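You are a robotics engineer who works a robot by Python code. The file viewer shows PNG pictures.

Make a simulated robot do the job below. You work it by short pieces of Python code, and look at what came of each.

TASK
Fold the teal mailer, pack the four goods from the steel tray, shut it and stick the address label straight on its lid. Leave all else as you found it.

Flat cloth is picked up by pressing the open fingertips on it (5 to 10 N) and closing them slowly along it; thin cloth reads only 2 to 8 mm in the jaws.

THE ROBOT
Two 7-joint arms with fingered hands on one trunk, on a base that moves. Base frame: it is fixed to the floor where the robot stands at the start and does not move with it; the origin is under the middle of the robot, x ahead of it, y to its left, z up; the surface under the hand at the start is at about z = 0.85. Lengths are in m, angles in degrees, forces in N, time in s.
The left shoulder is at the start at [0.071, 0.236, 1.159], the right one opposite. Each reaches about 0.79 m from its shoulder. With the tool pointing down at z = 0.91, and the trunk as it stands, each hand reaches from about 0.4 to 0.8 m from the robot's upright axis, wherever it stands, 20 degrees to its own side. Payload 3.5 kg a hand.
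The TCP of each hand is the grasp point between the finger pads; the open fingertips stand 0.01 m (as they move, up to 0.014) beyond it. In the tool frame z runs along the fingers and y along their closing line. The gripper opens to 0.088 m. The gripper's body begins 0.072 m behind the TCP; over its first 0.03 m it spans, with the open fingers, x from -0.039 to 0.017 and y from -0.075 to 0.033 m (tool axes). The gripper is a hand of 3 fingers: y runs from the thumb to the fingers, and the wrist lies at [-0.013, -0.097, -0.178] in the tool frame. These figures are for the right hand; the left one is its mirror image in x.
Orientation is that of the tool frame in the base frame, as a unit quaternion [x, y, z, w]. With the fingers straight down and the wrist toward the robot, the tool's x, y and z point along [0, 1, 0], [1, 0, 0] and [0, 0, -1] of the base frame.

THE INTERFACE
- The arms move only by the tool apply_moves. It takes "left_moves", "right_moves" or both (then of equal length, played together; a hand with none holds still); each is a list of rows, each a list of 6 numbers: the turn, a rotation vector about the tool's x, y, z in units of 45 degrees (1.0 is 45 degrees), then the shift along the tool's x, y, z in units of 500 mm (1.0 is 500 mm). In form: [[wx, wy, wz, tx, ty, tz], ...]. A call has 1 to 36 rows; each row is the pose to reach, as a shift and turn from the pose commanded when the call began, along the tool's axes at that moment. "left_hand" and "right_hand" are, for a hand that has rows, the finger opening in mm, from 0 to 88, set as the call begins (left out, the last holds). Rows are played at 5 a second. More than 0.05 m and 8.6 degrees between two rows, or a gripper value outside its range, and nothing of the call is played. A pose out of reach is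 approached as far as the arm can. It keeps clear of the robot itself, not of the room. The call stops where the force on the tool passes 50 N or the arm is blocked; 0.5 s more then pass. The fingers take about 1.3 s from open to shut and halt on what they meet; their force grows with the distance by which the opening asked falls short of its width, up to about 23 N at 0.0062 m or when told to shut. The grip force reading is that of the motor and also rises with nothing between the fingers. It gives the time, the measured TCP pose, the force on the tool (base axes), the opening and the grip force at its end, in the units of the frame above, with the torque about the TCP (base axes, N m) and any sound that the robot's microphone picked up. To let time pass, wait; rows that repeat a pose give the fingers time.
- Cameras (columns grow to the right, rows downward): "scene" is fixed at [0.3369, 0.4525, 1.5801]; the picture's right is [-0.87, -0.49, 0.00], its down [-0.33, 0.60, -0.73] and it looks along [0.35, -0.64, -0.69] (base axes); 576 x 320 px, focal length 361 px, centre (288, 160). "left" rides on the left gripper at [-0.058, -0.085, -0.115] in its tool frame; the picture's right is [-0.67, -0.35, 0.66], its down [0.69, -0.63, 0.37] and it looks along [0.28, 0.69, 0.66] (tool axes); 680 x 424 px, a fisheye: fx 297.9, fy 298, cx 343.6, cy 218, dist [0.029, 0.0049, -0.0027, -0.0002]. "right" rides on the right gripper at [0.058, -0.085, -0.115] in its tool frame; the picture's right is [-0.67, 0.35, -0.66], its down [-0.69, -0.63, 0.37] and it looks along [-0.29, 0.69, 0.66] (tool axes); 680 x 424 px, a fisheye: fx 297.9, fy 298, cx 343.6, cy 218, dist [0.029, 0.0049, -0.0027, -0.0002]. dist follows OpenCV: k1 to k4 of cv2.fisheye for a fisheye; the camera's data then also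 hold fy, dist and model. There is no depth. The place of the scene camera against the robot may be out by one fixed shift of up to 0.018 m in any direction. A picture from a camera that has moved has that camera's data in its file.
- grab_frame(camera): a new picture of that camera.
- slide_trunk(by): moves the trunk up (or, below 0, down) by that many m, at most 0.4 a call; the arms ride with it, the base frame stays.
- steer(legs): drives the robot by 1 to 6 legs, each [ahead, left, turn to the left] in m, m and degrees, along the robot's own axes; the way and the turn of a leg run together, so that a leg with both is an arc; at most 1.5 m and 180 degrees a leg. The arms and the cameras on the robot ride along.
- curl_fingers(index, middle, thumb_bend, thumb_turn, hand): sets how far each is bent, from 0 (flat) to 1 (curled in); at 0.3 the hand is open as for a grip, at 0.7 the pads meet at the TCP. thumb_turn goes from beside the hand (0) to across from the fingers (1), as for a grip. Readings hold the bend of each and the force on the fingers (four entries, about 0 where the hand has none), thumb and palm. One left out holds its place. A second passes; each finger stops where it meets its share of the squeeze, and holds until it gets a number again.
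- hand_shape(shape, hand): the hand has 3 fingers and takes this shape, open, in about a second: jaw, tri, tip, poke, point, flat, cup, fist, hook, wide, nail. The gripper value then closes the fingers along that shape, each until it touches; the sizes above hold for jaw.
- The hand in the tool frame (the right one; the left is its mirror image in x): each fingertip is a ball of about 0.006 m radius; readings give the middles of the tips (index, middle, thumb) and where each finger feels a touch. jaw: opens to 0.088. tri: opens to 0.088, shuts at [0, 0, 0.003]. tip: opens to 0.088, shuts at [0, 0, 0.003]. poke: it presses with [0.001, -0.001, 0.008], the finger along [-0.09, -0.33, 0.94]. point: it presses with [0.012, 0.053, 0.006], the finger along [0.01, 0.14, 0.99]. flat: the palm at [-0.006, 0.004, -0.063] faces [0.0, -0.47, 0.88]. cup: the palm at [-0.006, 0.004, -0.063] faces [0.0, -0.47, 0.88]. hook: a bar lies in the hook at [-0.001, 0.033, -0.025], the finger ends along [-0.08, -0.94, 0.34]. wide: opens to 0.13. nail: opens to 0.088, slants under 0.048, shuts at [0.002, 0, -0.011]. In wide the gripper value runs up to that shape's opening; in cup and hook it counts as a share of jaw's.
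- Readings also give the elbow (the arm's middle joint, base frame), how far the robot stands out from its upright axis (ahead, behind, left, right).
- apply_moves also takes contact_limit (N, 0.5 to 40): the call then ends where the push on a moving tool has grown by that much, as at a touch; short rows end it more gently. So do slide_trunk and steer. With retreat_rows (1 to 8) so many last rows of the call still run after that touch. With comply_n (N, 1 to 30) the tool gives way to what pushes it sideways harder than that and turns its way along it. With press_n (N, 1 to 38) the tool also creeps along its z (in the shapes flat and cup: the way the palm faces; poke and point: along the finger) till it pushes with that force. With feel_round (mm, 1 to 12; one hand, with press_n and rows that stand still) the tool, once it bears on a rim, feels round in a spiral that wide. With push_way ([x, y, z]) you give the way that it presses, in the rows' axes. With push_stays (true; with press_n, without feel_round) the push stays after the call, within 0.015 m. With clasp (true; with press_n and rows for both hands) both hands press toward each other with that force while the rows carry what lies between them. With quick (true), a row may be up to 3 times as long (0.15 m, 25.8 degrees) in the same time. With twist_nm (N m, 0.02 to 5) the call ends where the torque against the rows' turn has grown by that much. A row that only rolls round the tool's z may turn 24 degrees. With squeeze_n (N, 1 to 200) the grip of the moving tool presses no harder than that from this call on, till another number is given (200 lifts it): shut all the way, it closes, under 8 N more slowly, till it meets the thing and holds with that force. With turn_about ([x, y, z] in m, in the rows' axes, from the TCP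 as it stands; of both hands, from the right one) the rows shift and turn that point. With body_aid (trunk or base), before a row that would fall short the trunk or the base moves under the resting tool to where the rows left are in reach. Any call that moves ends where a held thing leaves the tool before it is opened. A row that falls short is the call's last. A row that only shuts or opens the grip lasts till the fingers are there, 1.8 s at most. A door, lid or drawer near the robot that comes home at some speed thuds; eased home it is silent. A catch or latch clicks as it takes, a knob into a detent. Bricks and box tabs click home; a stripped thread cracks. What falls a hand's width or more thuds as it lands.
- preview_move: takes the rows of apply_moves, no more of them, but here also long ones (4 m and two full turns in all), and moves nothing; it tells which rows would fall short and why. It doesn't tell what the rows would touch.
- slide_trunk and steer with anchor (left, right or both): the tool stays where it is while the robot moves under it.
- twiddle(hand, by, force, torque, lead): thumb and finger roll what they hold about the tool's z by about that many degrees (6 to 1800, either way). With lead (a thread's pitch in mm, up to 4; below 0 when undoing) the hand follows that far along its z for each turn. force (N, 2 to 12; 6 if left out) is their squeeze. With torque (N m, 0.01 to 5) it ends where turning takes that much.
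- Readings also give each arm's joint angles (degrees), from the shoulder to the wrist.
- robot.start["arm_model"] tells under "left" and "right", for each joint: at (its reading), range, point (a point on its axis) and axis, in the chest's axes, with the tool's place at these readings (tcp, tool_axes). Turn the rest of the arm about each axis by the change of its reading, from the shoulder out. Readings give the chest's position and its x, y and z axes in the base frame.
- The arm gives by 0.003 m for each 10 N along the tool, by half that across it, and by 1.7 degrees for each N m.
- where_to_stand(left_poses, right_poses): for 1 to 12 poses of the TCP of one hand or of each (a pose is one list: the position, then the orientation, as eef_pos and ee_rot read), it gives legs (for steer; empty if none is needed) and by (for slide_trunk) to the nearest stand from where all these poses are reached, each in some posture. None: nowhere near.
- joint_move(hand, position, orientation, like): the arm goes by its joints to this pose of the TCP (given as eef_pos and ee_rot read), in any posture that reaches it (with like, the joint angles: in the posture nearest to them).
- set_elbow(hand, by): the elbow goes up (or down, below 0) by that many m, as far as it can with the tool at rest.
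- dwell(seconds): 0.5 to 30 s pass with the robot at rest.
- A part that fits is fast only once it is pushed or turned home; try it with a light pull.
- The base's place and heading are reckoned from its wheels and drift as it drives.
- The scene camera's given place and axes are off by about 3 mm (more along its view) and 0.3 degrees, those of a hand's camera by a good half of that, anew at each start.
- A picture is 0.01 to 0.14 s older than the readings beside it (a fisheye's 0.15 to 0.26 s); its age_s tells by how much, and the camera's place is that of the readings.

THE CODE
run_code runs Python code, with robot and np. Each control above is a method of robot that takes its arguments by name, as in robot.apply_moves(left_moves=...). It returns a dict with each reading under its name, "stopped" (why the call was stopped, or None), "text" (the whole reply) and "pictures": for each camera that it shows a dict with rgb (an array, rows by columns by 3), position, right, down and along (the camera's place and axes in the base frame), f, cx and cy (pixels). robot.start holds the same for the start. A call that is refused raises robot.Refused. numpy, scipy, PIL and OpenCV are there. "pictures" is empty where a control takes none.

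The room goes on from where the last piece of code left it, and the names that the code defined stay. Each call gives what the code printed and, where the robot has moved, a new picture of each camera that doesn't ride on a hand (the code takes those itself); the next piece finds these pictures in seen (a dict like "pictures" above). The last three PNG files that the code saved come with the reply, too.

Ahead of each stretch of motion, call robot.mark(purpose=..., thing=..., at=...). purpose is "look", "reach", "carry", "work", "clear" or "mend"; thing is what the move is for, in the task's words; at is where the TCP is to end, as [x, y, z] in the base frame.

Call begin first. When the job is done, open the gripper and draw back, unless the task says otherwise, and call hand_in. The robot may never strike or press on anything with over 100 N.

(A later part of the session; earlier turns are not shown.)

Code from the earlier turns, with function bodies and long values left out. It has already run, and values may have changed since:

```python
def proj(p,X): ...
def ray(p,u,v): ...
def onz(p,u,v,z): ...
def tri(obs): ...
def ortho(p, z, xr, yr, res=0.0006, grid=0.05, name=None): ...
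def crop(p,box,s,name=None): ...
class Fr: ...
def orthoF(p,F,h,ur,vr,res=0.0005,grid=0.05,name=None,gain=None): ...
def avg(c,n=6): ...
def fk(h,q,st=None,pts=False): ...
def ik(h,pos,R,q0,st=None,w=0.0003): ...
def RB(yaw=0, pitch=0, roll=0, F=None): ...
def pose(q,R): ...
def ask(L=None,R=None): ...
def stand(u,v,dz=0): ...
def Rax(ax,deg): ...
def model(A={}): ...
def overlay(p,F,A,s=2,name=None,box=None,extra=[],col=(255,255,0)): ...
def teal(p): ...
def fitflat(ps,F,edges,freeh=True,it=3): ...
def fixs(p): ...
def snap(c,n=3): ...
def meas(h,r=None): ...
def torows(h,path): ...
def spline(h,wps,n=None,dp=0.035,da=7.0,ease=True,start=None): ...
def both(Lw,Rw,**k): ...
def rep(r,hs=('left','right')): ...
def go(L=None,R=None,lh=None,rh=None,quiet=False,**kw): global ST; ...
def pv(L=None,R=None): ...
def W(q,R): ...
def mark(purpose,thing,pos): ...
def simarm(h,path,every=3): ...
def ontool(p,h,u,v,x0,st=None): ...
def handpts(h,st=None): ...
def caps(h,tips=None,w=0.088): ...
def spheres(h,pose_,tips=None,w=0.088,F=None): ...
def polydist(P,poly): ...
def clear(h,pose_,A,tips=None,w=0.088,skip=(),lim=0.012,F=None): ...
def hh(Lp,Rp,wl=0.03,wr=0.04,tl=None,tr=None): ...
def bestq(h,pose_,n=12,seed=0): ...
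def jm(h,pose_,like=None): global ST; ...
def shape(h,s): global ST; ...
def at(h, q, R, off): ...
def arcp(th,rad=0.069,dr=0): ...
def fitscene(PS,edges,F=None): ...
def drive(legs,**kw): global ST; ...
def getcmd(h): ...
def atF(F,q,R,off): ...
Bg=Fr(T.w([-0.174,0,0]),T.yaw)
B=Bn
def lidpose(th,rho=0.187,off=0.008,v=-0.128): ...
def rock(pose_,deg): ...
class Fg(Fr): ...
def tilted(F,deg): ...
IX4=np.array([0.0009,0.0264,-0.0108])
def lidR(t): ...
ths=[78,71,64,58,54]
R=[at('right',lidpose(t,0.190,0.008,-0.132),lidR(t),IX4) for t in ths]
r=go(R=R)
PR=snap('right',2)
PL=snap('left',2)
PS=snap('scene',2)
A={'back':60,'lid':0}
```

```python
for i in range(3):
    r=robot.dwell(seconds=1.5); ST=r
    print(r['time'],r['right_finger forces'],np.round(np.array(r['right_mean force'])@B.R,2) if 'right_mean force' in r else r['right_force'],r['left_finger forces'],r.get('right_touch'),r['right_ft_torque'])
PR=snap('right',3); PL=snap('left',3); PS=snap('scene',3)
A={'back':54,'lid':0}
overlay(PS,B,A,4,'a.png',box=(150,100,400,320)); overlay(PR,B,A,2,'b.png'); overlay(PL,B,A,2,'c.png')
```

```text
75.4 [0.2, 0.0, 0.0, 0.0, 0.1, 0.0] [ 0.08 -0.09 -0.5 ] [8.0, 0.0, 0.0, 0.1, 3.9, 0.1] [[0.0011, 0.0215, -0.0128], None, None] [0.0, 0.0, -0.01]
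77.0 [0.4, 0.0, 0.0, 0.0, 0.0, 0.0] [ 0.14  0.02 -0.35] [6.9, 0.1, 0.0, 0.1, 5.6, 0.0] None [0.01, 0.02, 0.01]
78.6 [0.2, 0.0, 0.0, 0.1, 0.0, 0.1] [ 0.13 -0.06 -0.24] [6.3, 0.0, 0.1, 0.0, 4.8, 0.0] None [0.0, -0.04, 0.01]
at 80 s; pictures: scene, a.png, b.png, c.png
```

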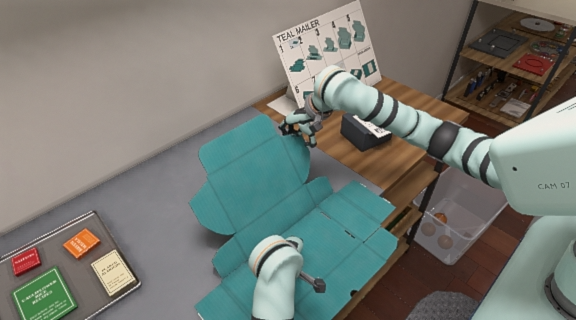

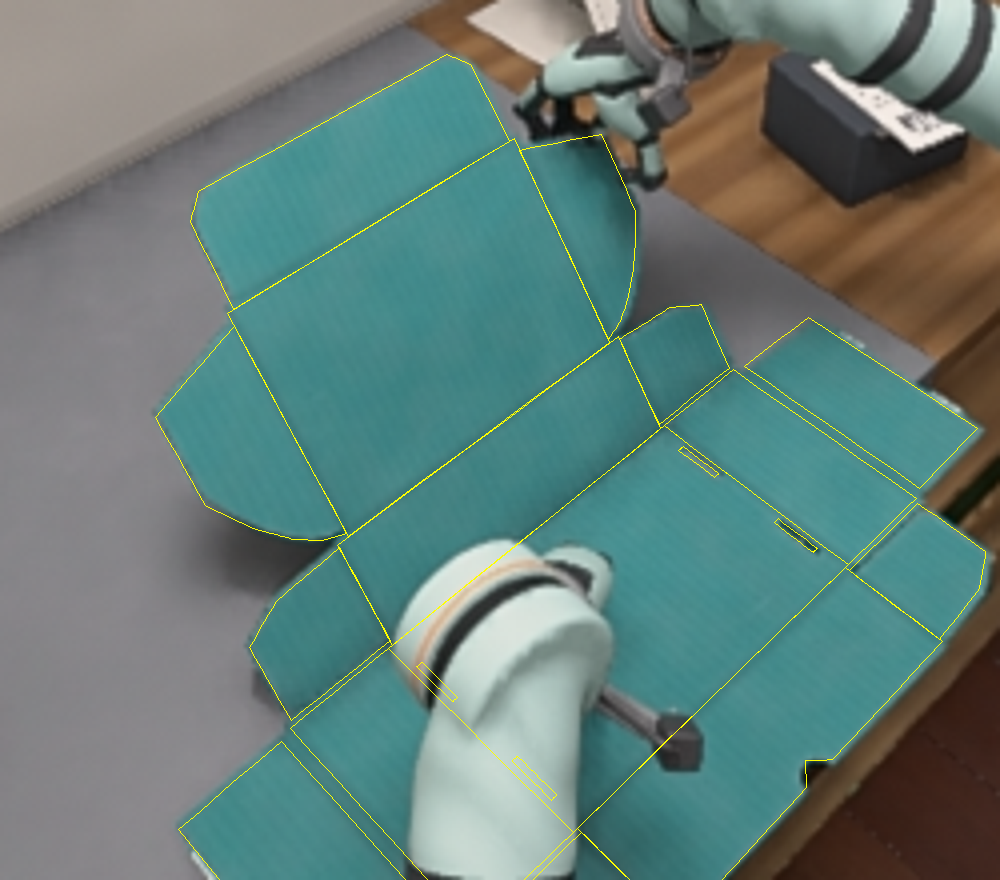

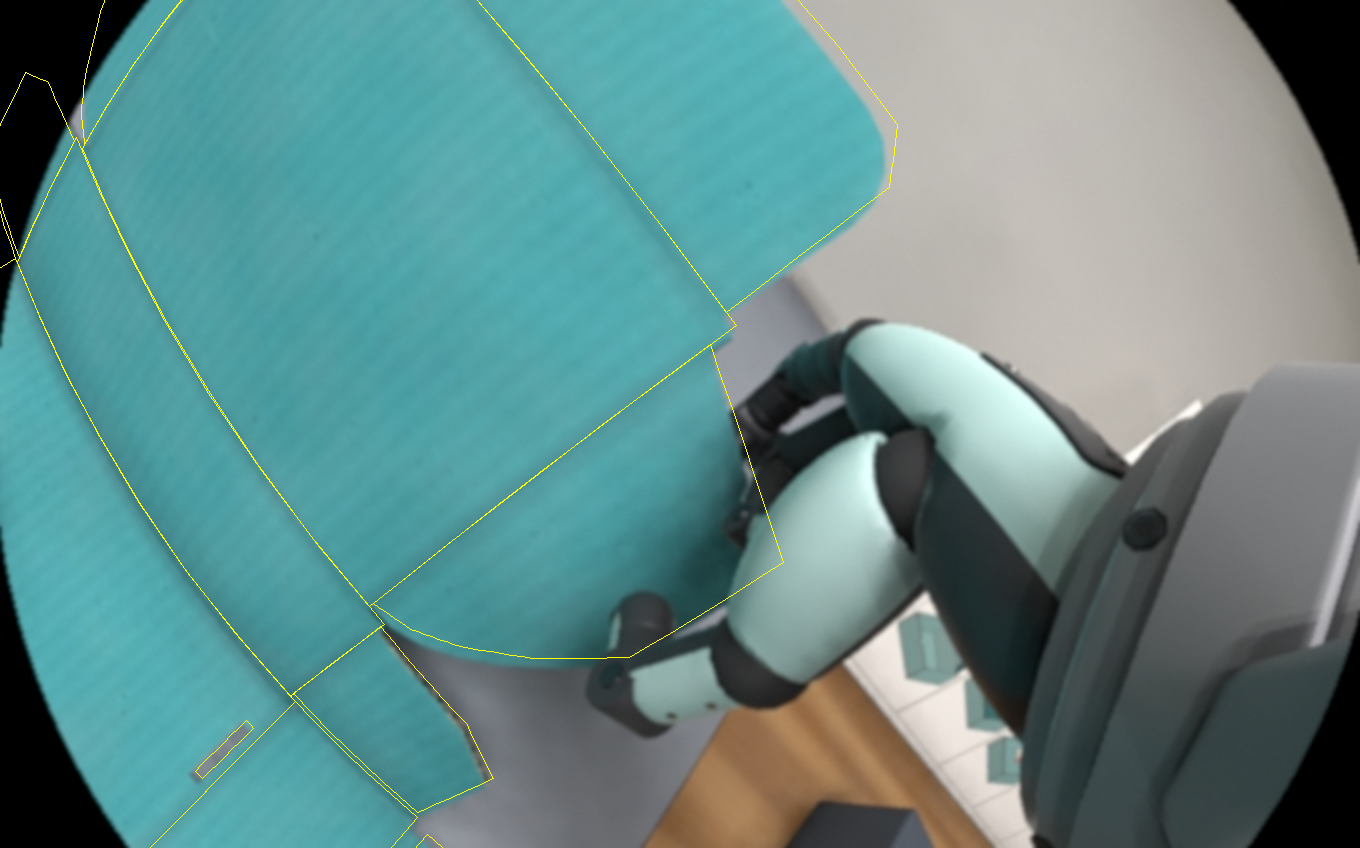

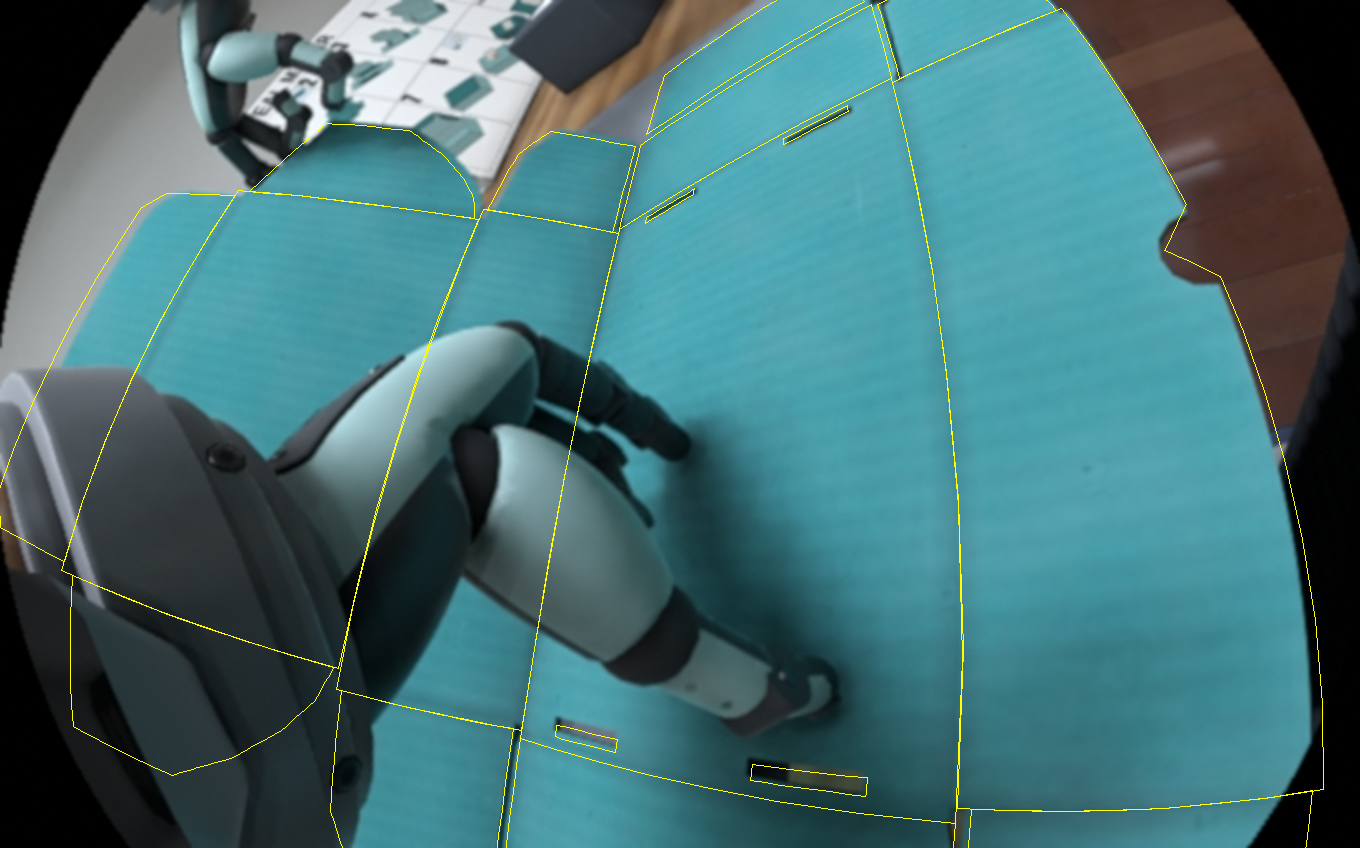

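```python
getcmd('left')
p,R_=meas('left')
RL2=RB(-30,0)
Lh2=W([0.018,0.226,0.013],RL2)
Lw=[(p+[0,0,0.02],R_),W([0.01,0.17,0.032],RB(-40,0)),W([0.018,0.224,0.022],RL2),Lh2]
L=spline('left',Lw); pv(L); simarm('left',L,3)
for a in [100,120,135,145]:
    print(a,clear('left',W([0.018,0.226,0.008],RL2),{'back':a,'lid':6},w=0.08,skip=('base','sL','iL'),lim=0.02))
def lidR(t): return RB(np.interp(t,[20,60,95,145],[5,10,20,65]),np.interp(t,[20,50,90,145],[-14,-5,-3,-8]))
ths=[58,65,74,83,92,100,107,114,121,128,134,140,144,146]
R=[at('right',lidpose(t,0.190,0.008,-0.132),lidR(t),IX4) for t in ths]
pv(R=R); simarm('right',R,2)
for t,ps_ in zip(ths,R):
    print(t,clear('right',ps_,{'back':t-4,'lid':6},tips=ST['right_fingertips'],lim=0.008))
```

```text
left cmd-meas [-0.1  0.4 -5.1]
preview: every row is in reach
left fingertips at the last pose, as now bent (base frame): [[0.634, 0.222, 0.862], [0.61, 0.258, 0.905], [0.57, 0.281, 0.865]]
0 [  33.   17.  -26.  119.   72. -110.   32.] 0.0 0.0 elbow [-0.22  0.32  0.04] wrist [-0.06  0.14  0.2 ]
3 [  29.   23.  -18.  123.   74. -113.   37.] 0.0 0.0 elbow [-0.24  0.36  0.04] wrist [-0.06  0.2   0.21]
6 [  22.   29.   -7.  123.   74. -110.   36.] 0.0 0.0 elbow [-0.27  0.4   0.05] wrist [-0.06  0.28  0.2 ]
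7 [  20.   29.   -6.  122.   71. -108.   35.] 0.0 0.0 elbow [-0.28  0.39  0.04] wrist [-0.06  0.29  0.19]
100 {'beL/f0a': 11, 'beL/f0b': 11, 'beL/f0tip': 13}
120 {'beL/f0a': 8, 'beL/f0b': 6, 'beL/f0tip': 8}
135 {'beL/f0a': 16, 'beL/f0b': 8, 'beL/f0tip': 9}
145 {'beL/f0b': 10, 'beL/f0tip': 9}
preview: every row is in reach
right fingertips at the last pose, as now bent (base frame): [[0.414, -0.067, 0.965], [0.403, -0.09, 0.998], [0.378, -0.105, 0.974]]
0 [  64.   39.  -28.   94.   83. -115.   72.] 0.0 0.0 elbow [-0.11 -0.34  0.2 ] wrist [ 0.08 -0.16  0.33]
2 [  62.   44.  -26.  106.   93. -120.   78.] 0.0 0.0 elbow [-0.12 -0.37  0.21] wrist [ 0.03 -0.17  0.36]
4 [  59.   51.  -25.  120.  101. -122.   83.] 0.0 0.0 elbow [-0.14 -0.4   0.21] wrist [-0.03 -0.18  0.36]
6 [  53.   54.  -20.  128.  108. -120.   75.] 0.0 0.0 elbow [-0.16 -0.42  0.2 ] wrist [-0.06 -0.2   0.36]
8 [  46.   54.  -15.  133.  113. -119.   63.] 0.0 0.0 elbow [-0.19 -0.43  0.18] wrist [-0.08 -0.21  0.35]
10 [  39.   53.  -12.  136.  116. -119.   52.] 0.0 0.0 elbow [-0.21 -0.43  0.16] wrist [-0.1  -0.22  0.32]
12 [  33.   50.  -11.  138.  117. -120.   42.] 0.0 0.0 elbow [-0.23 -0.43  0.14] wrist [-0.11 -0.23  0.3 ]
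13 [  32.   50.  -11.  138.  116. -120.   41.] 0.0 0.0 elbow [-0.23 -0.43  0.13] wrist [-0.11 -0.23  0.3 ]
58 {'flR/f0tip': 1}
65 {'flR/f0tip': 1}
74 {'flR/f0tip': 1}
83 {'flR/f0tip': 1}
92 {'flR/f0tip': 1}
100 {'flR/f0tip': 1}
107 {'flR/f0tip': 1}
114 {'flR/f0tip': 2}
121 {'flR/f0tip': 2}
128 {'flR/f0tip': 2}
134 {'flR/f0tip': 2}
140 {'flR/f0tip': 2}
144 {'flR/f0tip': 2}
146 {'flR/f0tip': 2}
at 83 s; pictures: scene
```

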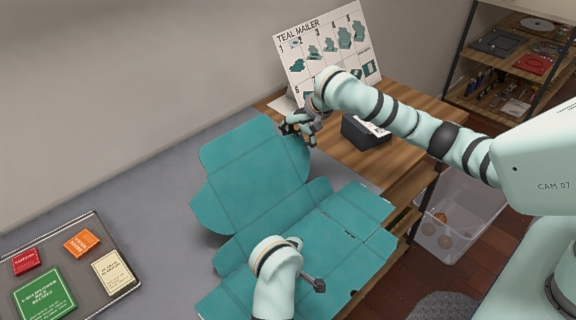

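```python
mark('mend','teal mailer (hold its side panel)',Lh2[0])
r=robot.set_elbow(hand='left',by=0.06); ST=r; rep(r,['left'])
getcmd('left'); p,R_=meas('left')
L=spline('left',[(p+[0,0,0.02],R_)]+Lw[1:]); simarm('left',L,3)
r=go(L=L,lh=82)
```

```text
L tcp [-0.012   0.0535  0.0092] err [ 0.7 -0.6  5.3] F [-0.7  2.1 10. ] w 0.0711 g 0.1 ff [6.1, 0.0, 0.0, 0.0, 4.3, 0.1] 
   tips [[0.0099, 0.0198, 0.0064], [-0.008, 0.0607, 0.0482], [-0.0415, 0.0891, 0.0073]] q [40, 32, -40, 119, 70, -91, 37] elb [-0.19  0.38  0.09]
t 83.8 | left_touch: [[-0.0033, 0.0442, 0.0088], -, [0.0001, -0.0519, 0.0071]]
left cmd-meas [-0.3  0.4 -5.3]
0 [ 42.  33. -39. 120.  73. -93.  39.] 0.0 0.0 elbow [-0.18  0.38  0.1 ] wrist [-0.06  0.14  0.2 ]
3 [ 37.  41. -33. 123.  74. -93.  44.] 0.0 0.0 elbow [-0.21  0.43  0.11] wrist [-0.06  0.2   0.21]
6 [ 28.  51. -22. 123.  74. -89.  44.] 0.0 0.0 elbow [-0.25  0.47  0.12] wrist [-0.06  0.28  0.2 ]
7 [ 26.  50. -22. 122.  71. -87.  43.] 0.0 0.0 elbow [-0.26  0.47  0.12] wrist [-0.06  0.29  0.19]
L tcp [0.0177 0.2246 0.0143] err [-0.3 -1.4  1.3] F [-0.5 -0.1  0. ] w 0.0797 g 0.1 ff [0.0, 0.0, 0.1, 0.1, 0.1, 0.0] 
   tips [[0.0546, 0.2025, 0.0097], [0.0192, 0.2323, 0.0534], [-0.0244, 0.2483, 0.0129]] q [27, 52, -23, 123, 72, -87, 45] elb [-0.26  0.48  0.12]
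t 87.2 | left joints allow a turn about the tool's z of: [280.0, -70.0]
at 87 s; pictures: scene
```

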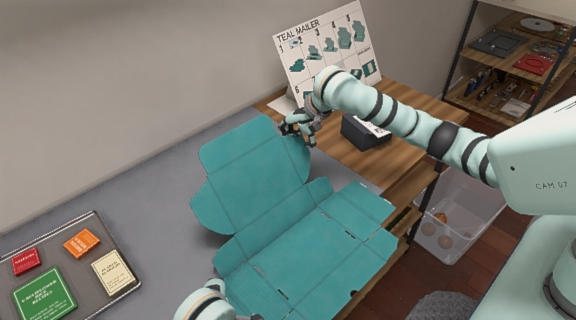

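```python
mark('work','teal mailer (hold its side panel)',B.w([0.018,0.226,0.008]))
r=go(L=[Lh2]*4,press_n=11,push_stays=True)
print(r['left_fingertips'])
mark('work','teal mailer (back wall)',R[-1][0])
r=go(R=R); rep(r,['left'])
PR=snap('right',1); PL=snap('left',1); PS=snap('scene',1)
A={'back':142,'lid':6}
overlay(PS,B,A,4,'a.png',box=(150,100,400,320)); overlay(PR,B,A,2,'b.png'); overlay(PL,B,A,2,'c.png')
```

```text
L tcp [0.016  0.2247 0.0073] err [0. 0. 0.] F [-2.7  1.4 10. ] w 0.0787 g 0.1 ff [6.3, 0.0, 0.0, 0.1, 3.6, 0.0] 
   tips [[0.056, 0.2017, 0.0046], [0.0173, 0.2326, 0.0464], [-0.0261, 0.2484, 0.0056]] q [26, 51, -23, 123, 70, -85, 44] elb [-0.26  0.48  0.12]
t 88.5 | left_touch: [[-0.0003, 0.0469, 0.0069], -, [-0.0003, -0.0482, 0.0064]] | left joints allow a turn about the tool's z of: [270.0, -100.0]
[[0.0, 0.0462, 0.0027], [0.0074, -0.0028, -0.0391], [-0.0004, -0.0483, 0.0017]]
R tcp [-0.0896 -0.1592  0.1052] err [ 0.3 -1.8 -0.7] F [-0.2  0.   1. ] w 0.0417 g 0.0 ff [1.5, 0.1, 0.1, 0.0, 0.0, 0.1] 
   tips [[-0.0789, -0.1337, 0.1125], [-0.0814, -0.16, 0.1449], [-0.1008, -0.1816, 0.1212]] q [32, 49, -11, 138, 117, -121, 42] elb [-0.23 -0.43  0.13]
t 91.8 | left_touch: [[-0.0011, 0.0471, 0.0081], -, [-0.0012, -0.0491, 0.0079]] | right_touch: [[0.0033, 0.0234, -0.004], -, -] | right joints allow a turn about the tool's z of: [10.0, -90.0]
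L tcp [0.0187 0.2229 0.0093] err [ 2.7 -1.8  2. ] F [ 1.8 -2.8 12.7] w 0.0731 g 0.1 ff [9.7, 0.0, 0.1, 0.0, 2.9, 0.1] 
   tips [[0.0561, 0.202, 0.0057], [0.0198, 0.2309, 0.0484], [-0.0206, 0.2445, 0.0076]] q [26, 51, -23, 122, 70, -85, 43] elb [-0.26  0.48  0.12]
t 91.8 | left_touch: [[-0.0011, 0.0471, 0.0081], -, [-0.0012, -0.0491, 0.0079]] | right_touch: [[0.0033, 0.0234, -0.004], -, -] | right joints allow a turn about the tool's z of: [10.0, -90.0]
at 92 s; pictures: scene, a.png, b.png, c.png
```

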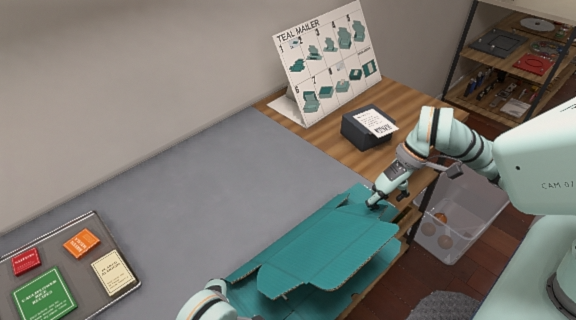

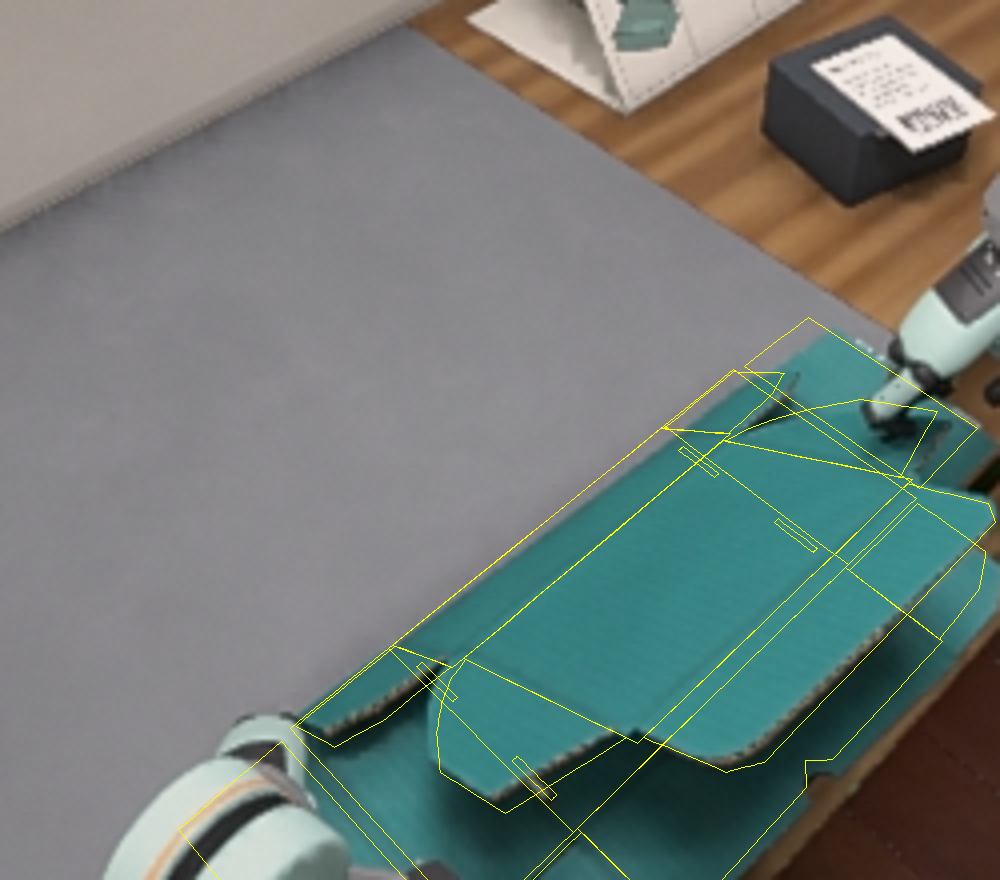

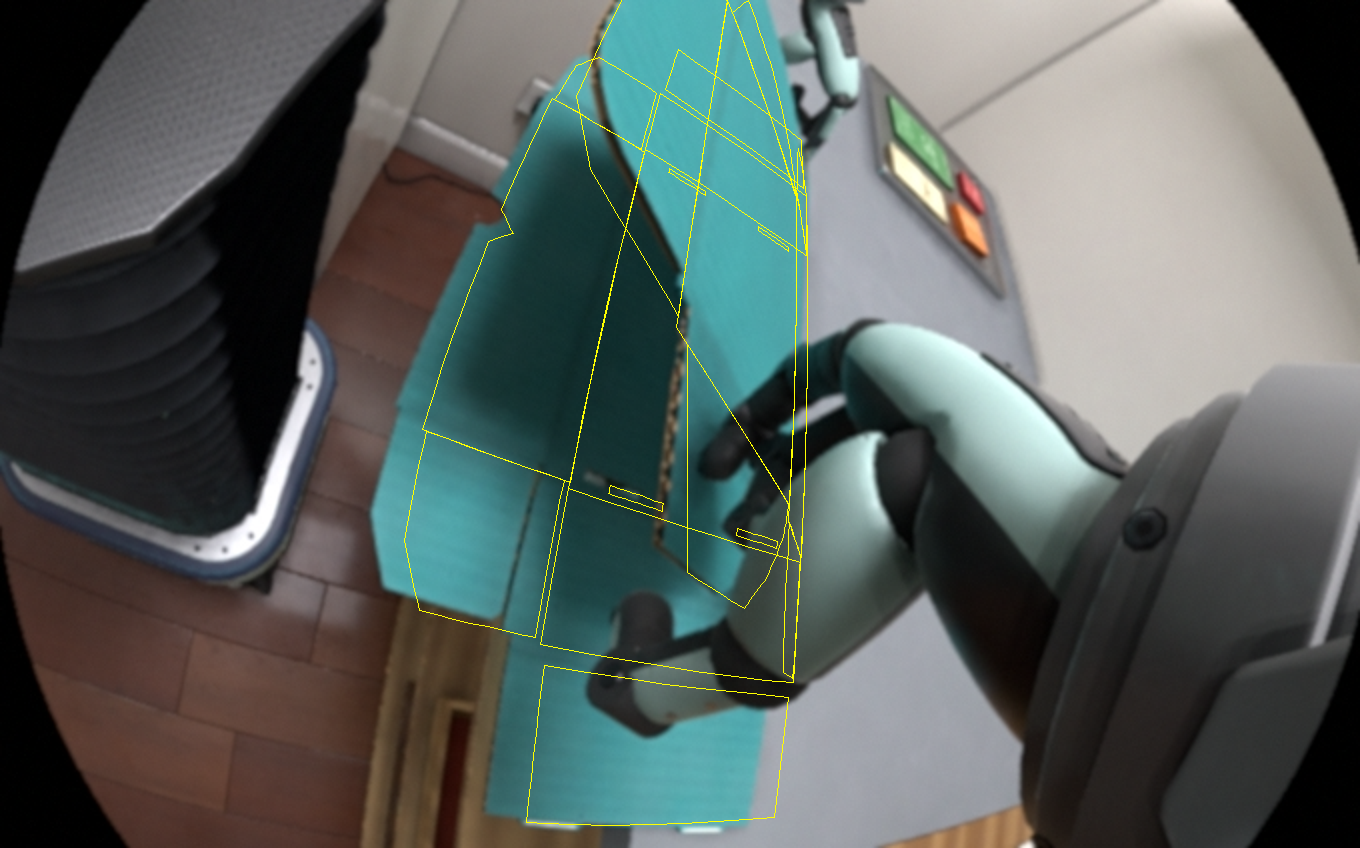

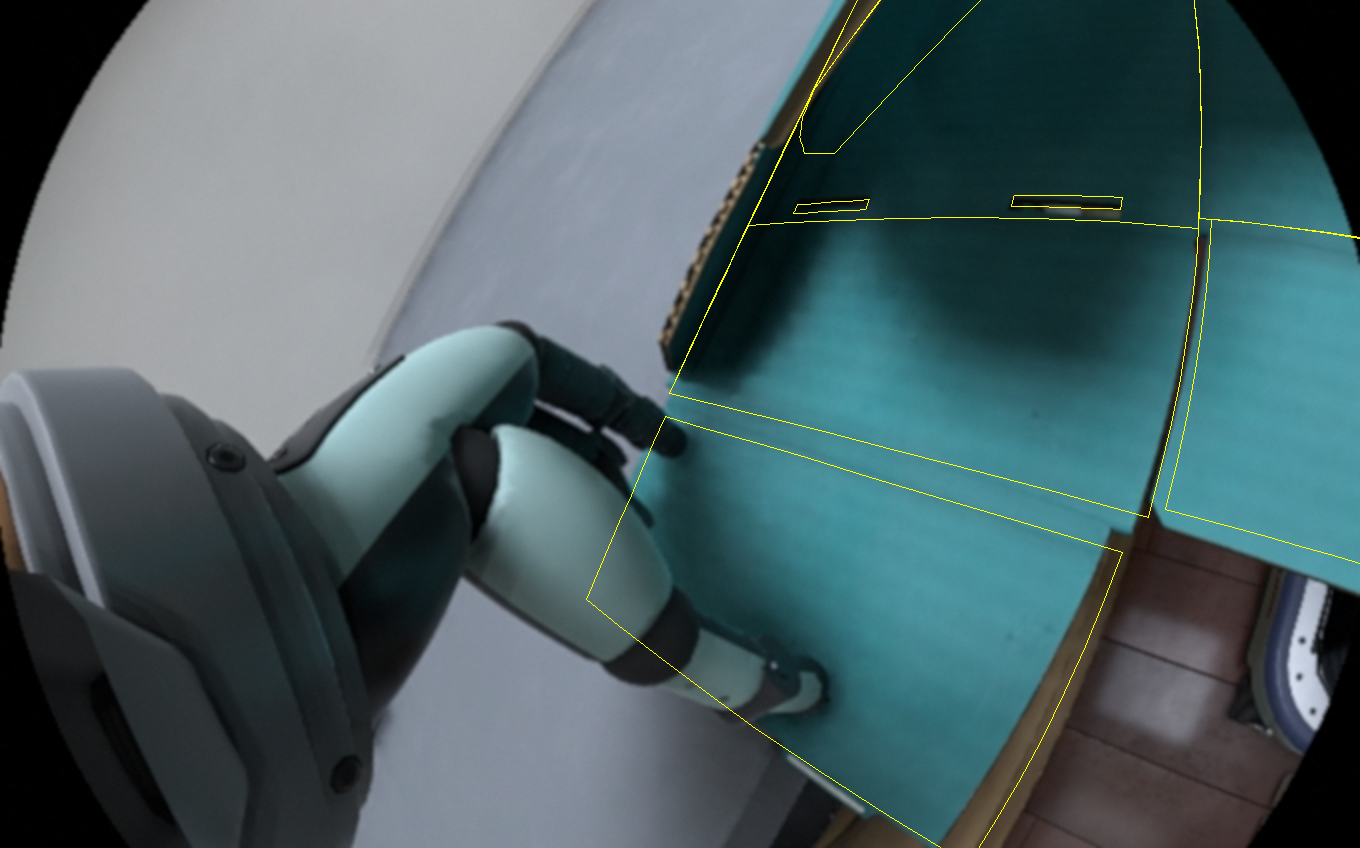

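```python
ths=[143,136,127,117,107,98,90,84,81]
R=[at('right',lidpose(t,0.188,0.008,-0.133)+[np.interp(t,[120,146],[-0.013,0]),0,0],lidR(t),IX4) for t in ths]
mark('clear','teal mailer (back wall)',R[-1][0])
r=go(R=R); rep(r,['left'])
PR=snap('right',2); PL=snap('left',2); PS=snap('scene',2)
Bg=Fr(B.w([-0.0085,0.001,0]),B.yaw-2.4)
A={'back':90,'lid':0}
overlay(PS,Bg,A,4,'a.png',box=(150,100,410,320)); overlay(PR,Bg,A,2,'b.png'); overlay(PL,Bg,A,2,'c.png')
```

```text
Traceback (most recent call last):
  File "code45", line 5, in <module>
    r=go(R=R); rep(r,['left'])
  File "code9", line 49, in go
    r=robot.apply_moves(**a); ST=r
Refused: row 4 steps farther than a row can; nothing moved
at 92 s; pictures: scene
```

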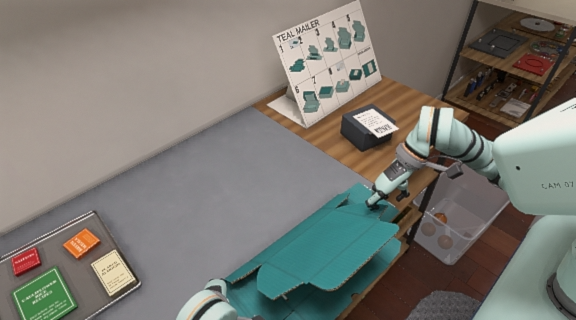

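```python
ths=[143,136,128,120,112,104,96,89,84,81]
R=[at('right',lidpose(t,0.188,0.008,-0.133)+[np.interp(t,[120,146],[-0.013,0]),0,0],lidR(t),IX4) for t in ths]
mark('clear','teal mailer (back wall)',R[-1][0])
r=go(R=R); rep(r,['left'])
PR=snap('right',2); PL=snap('left',2); PS=snap('scene',2)
Bg=Fr(B.w([-0.0085,0.001,0]),B.yaw-2.4)
A={'back':90,'lid':0}
overlay(PS,Bg,A,4,'a.png',box=(150,100,410,320)); overlay(PR,Bg,A,2,'b.png'); overlay(PL,Bg,A,2,'c.png')
```

```text
R tcp [ 0.0731 -0.1437  0.1745] err [ 0.5 -2.4 -0.7] F [0.3 0.1 0.1] w 0.0421 g 0.0 ff [0.2, 0.0, 0.0, 0.1, 0.0, 0.0] 
   tips [[0.0988, -0.1352, 0.1837], [0.0752, -0.1512, 0.2143], [0.0478, -0.1502, 0.1887]] q [60, 49, -26, 115, 98, -122, 83] elb [-0.13 -0.39  0.21]
t 95.2 | left_touch: [[-0.0024, 0.0461, 0.0076], -, [0.0024, -0.0468, 0.0075]] | right joints allow a turn about the tool's z of: [110.0, -110.0]
L tcp [0.019  0.2231 0.0097] err [ 3.1 -1.6  2.4] F [ 3.8 -0.9 11.7] w 0.0719 g 0.0 ff [8.5, 0.0, 0.0, 0.0, 3.2, 0.0] 
   tips [[0.0543, 0.2025, 0.0061], [0.0201, 0.2311, 0.0488], [-0.019, 0.243, 0.0078]] q [26, 51, -23, 122, 70, -85, 43] elb [-0.26  0.48  0.12]
t 95.2 | left_touch: [[-0.0024, 0.0461, 0.0076], -, [0.0024, -0.0468, 0.0075]] | right joints allow a turn about the tool's z of: [110.0, -110.0]
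at 96 s; pictures: scene, a.png, b.png, c.png
```

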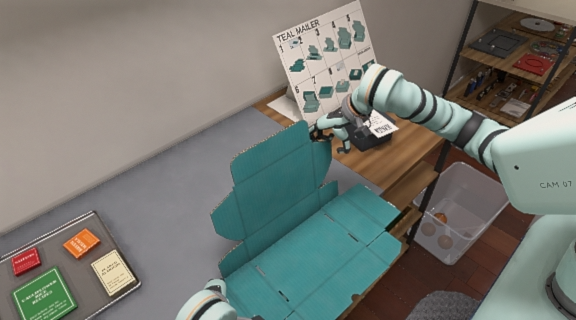

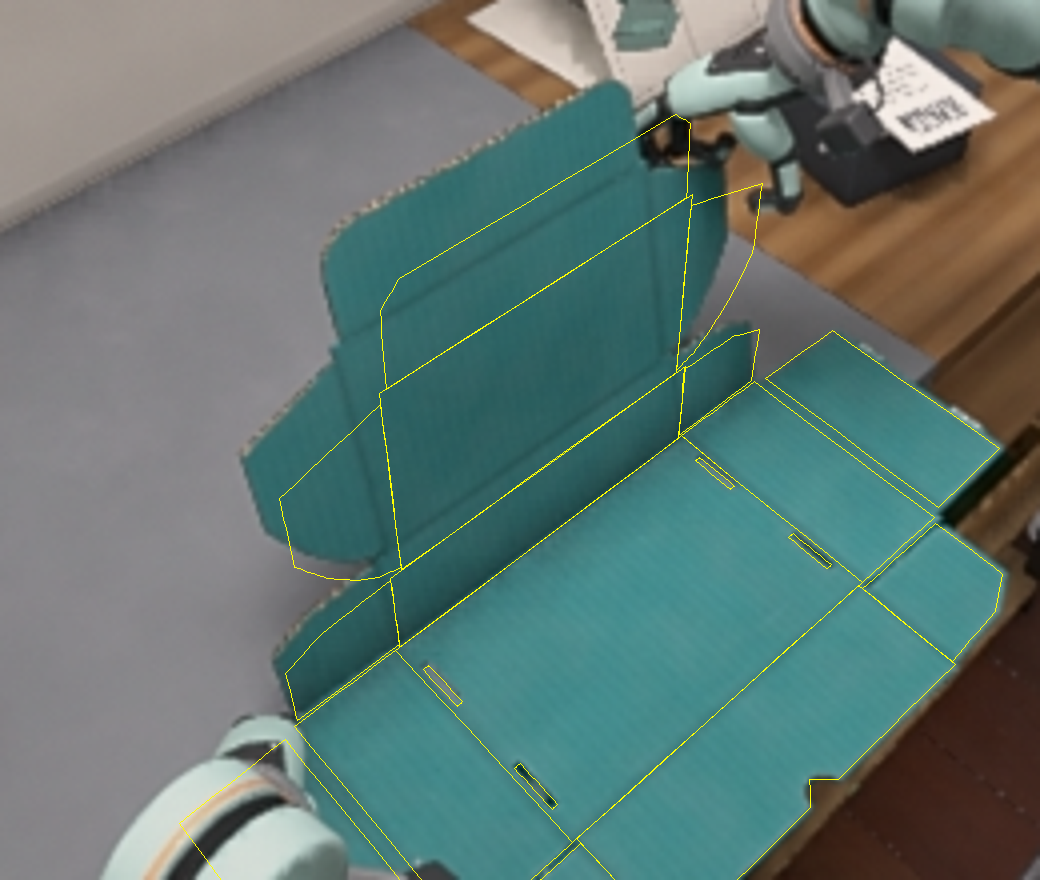

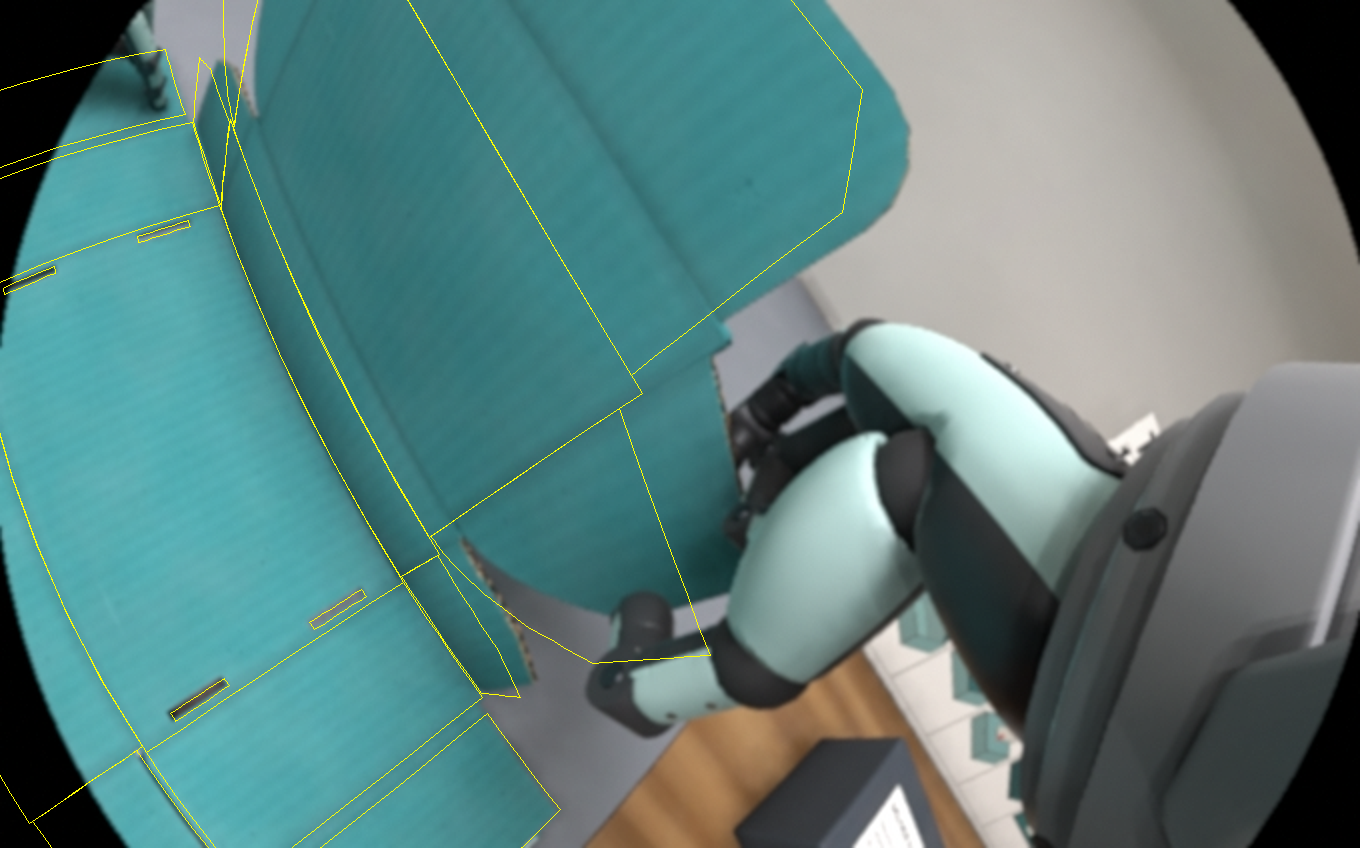

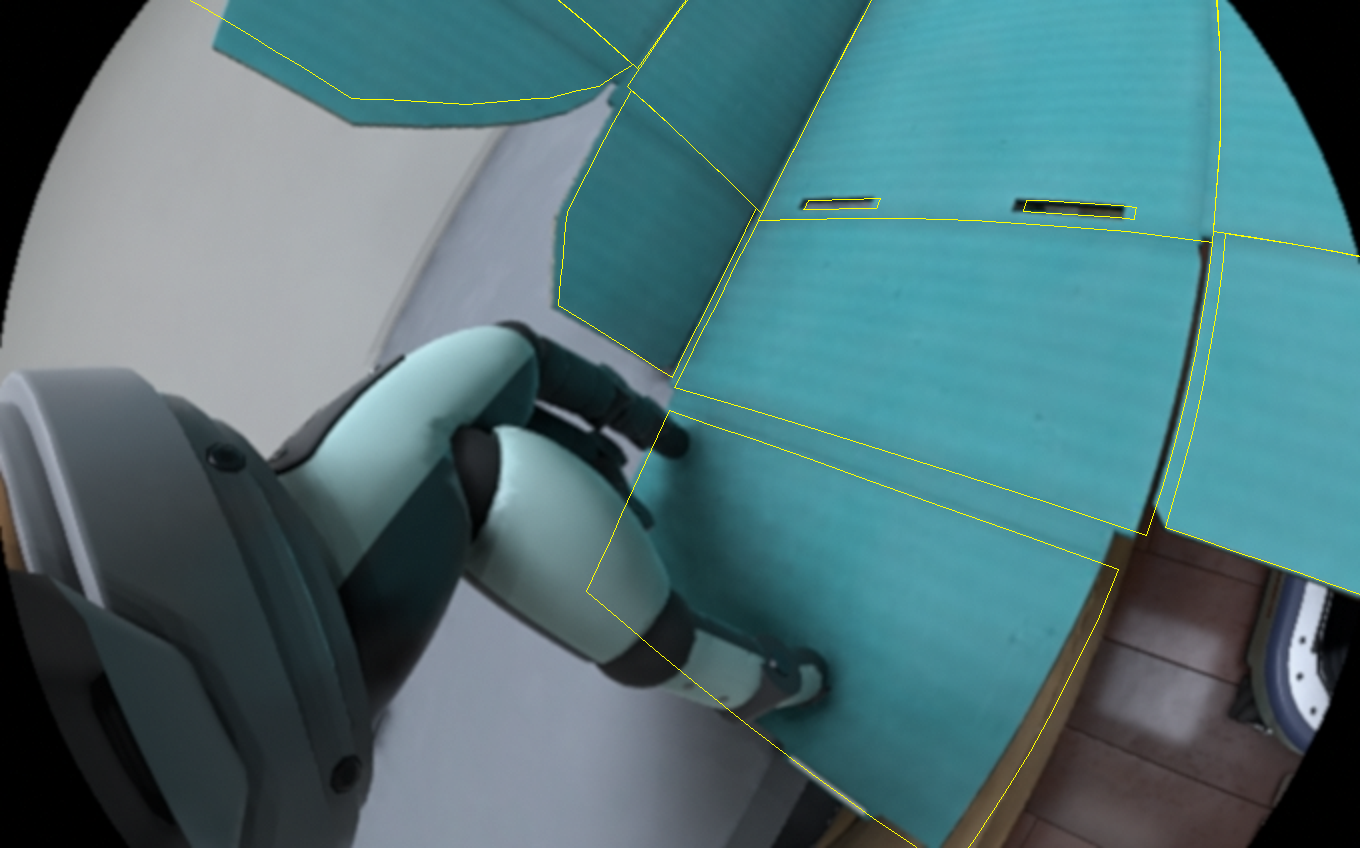

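```python
B=Fr(B.w([-0.008,0.001,0]),B.yaw-2.4)
def lidR(t): return RB(np.interp(t,[81,95,145,174],[17,22,68,88]),np.interp(t,[81,145,174],[-3,-8,-8]))
def lidq(t): return lidpose(t,np.interp(t,[135,170],[0.188,0.152]),0.0085,-0.131)
ths=[85,91,98,106,114,122,130,138,146,153,160,166,171,174]
R=[at('right',lidq(t),lidR(t),IX4) for t in ths]
r=pv(R=R); assert 'every row' in r['text']
for t,ps_ in list(zip(ths,R))[6:]:
    print(t,clear('right',ps_,{'back':t-4,'lid':7},tips=ST['right_fingertips'],lim=0.008))
mark('work','teal mailer (back wall)',R[-1][0])
r=go(R=R); rep(r,['left'])
PR=snap('right',1); PL=snap('left',1); PS=snap('scene',1)
for i in range(2):
    r=robot.dwell(seconds=1.0); ST=r; print(r['time'],r['right_finger forces'],r['right_mean force'] if 'right_mean force' in r else r['right_force'])
A={'back':170,'lid':7}
overlay(PS,B,A,4,'a.png',box=(150,100,410,320)); overlay(PR,B,A,2,'b.png'); overlay(PL,B,A,2,'c.png')
```

```text
preview: every row is in reach
right fingertips at the last pose, as now bent (base frame): [[0.404, -0.058, 0.877], [0.404, -0.084, 0.91], [0.386, -0.107, 0.885]]
130 {'flR/f0tip': 4}
138 {'flR/f0tip': 3}
146 {'flR/f0tip': 3}
153 {'flR/f0tip': 3}
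160 {'flR/f0tip': 2}
166 {'flR/f0tip': 2}
171 {'flR/f0tip': 2}
174 {'flR/f0tip': 2}
R tcp [-0.0766 -0.1579  0.0186] err [-0.2  0.7  1.3] F [-0.3 -1.8  2.6] w 0.0417 g 0.1 ff [2.5, 0.0, 0.0, 0.0, 0.0, 0.0] 
   tips [[-0.0751, -0.1311, 0.0258], [-0.0688, -0.1557, 0.0583], [-0.0781, -0.183, 0.0345]] q [22, 37, -13, 129, 111, -124, 11] elb [-0.25 -0.4   0.07]
t 101.4 | left_touch: [[-0.0032, 0.0461, 0.0085], -, [-0.0009, -0.0471, 0.0081]] | right_touch: [[-0.003, 0.0284, -0.0068], -, -] | right joints allow a turn about the tool's z of: [50.0, -250.0]
L tcp [0.0173 0.2225 0.0094] err [ 2.7 -2.   2.1] F [ 2.7 -0.9 11.7] w 0.0718 g 0.0 ff [8.5, 0.0, 0.1, 0.0, 3.1, 0.1] 
   tips [[0.0532, 0.204, 0.0058], [0.018, 0.2306, 0.0485], [-0.0224, 0.2382, 0.0072]] q [26, 51, -23, 123, 70, -85, 44] elb [-0.27  0.46  0.12]
t 101.4 | left_touch: [[-0.0032, 0.0461, 0.0085], -, [-0.0009, -0.0471, 0.0081]] | right_touch: [[-0.003, 0.0284, -0.0068], -, -] | right joints allow a turn about the tool's z of: [50.0, -250.0]
103.0 [2.3, 0.1, 0.0, 0.0, 0.0, 0.0] [-0.77, -0.58, 1.98]
104.0 [2.1, 0.0, 0.0, 0.0, 0.1, 0.0] [-0.28, -0.26, 2.03]
at 104 s; pictures: scene, a.png, b.png, c.png
```

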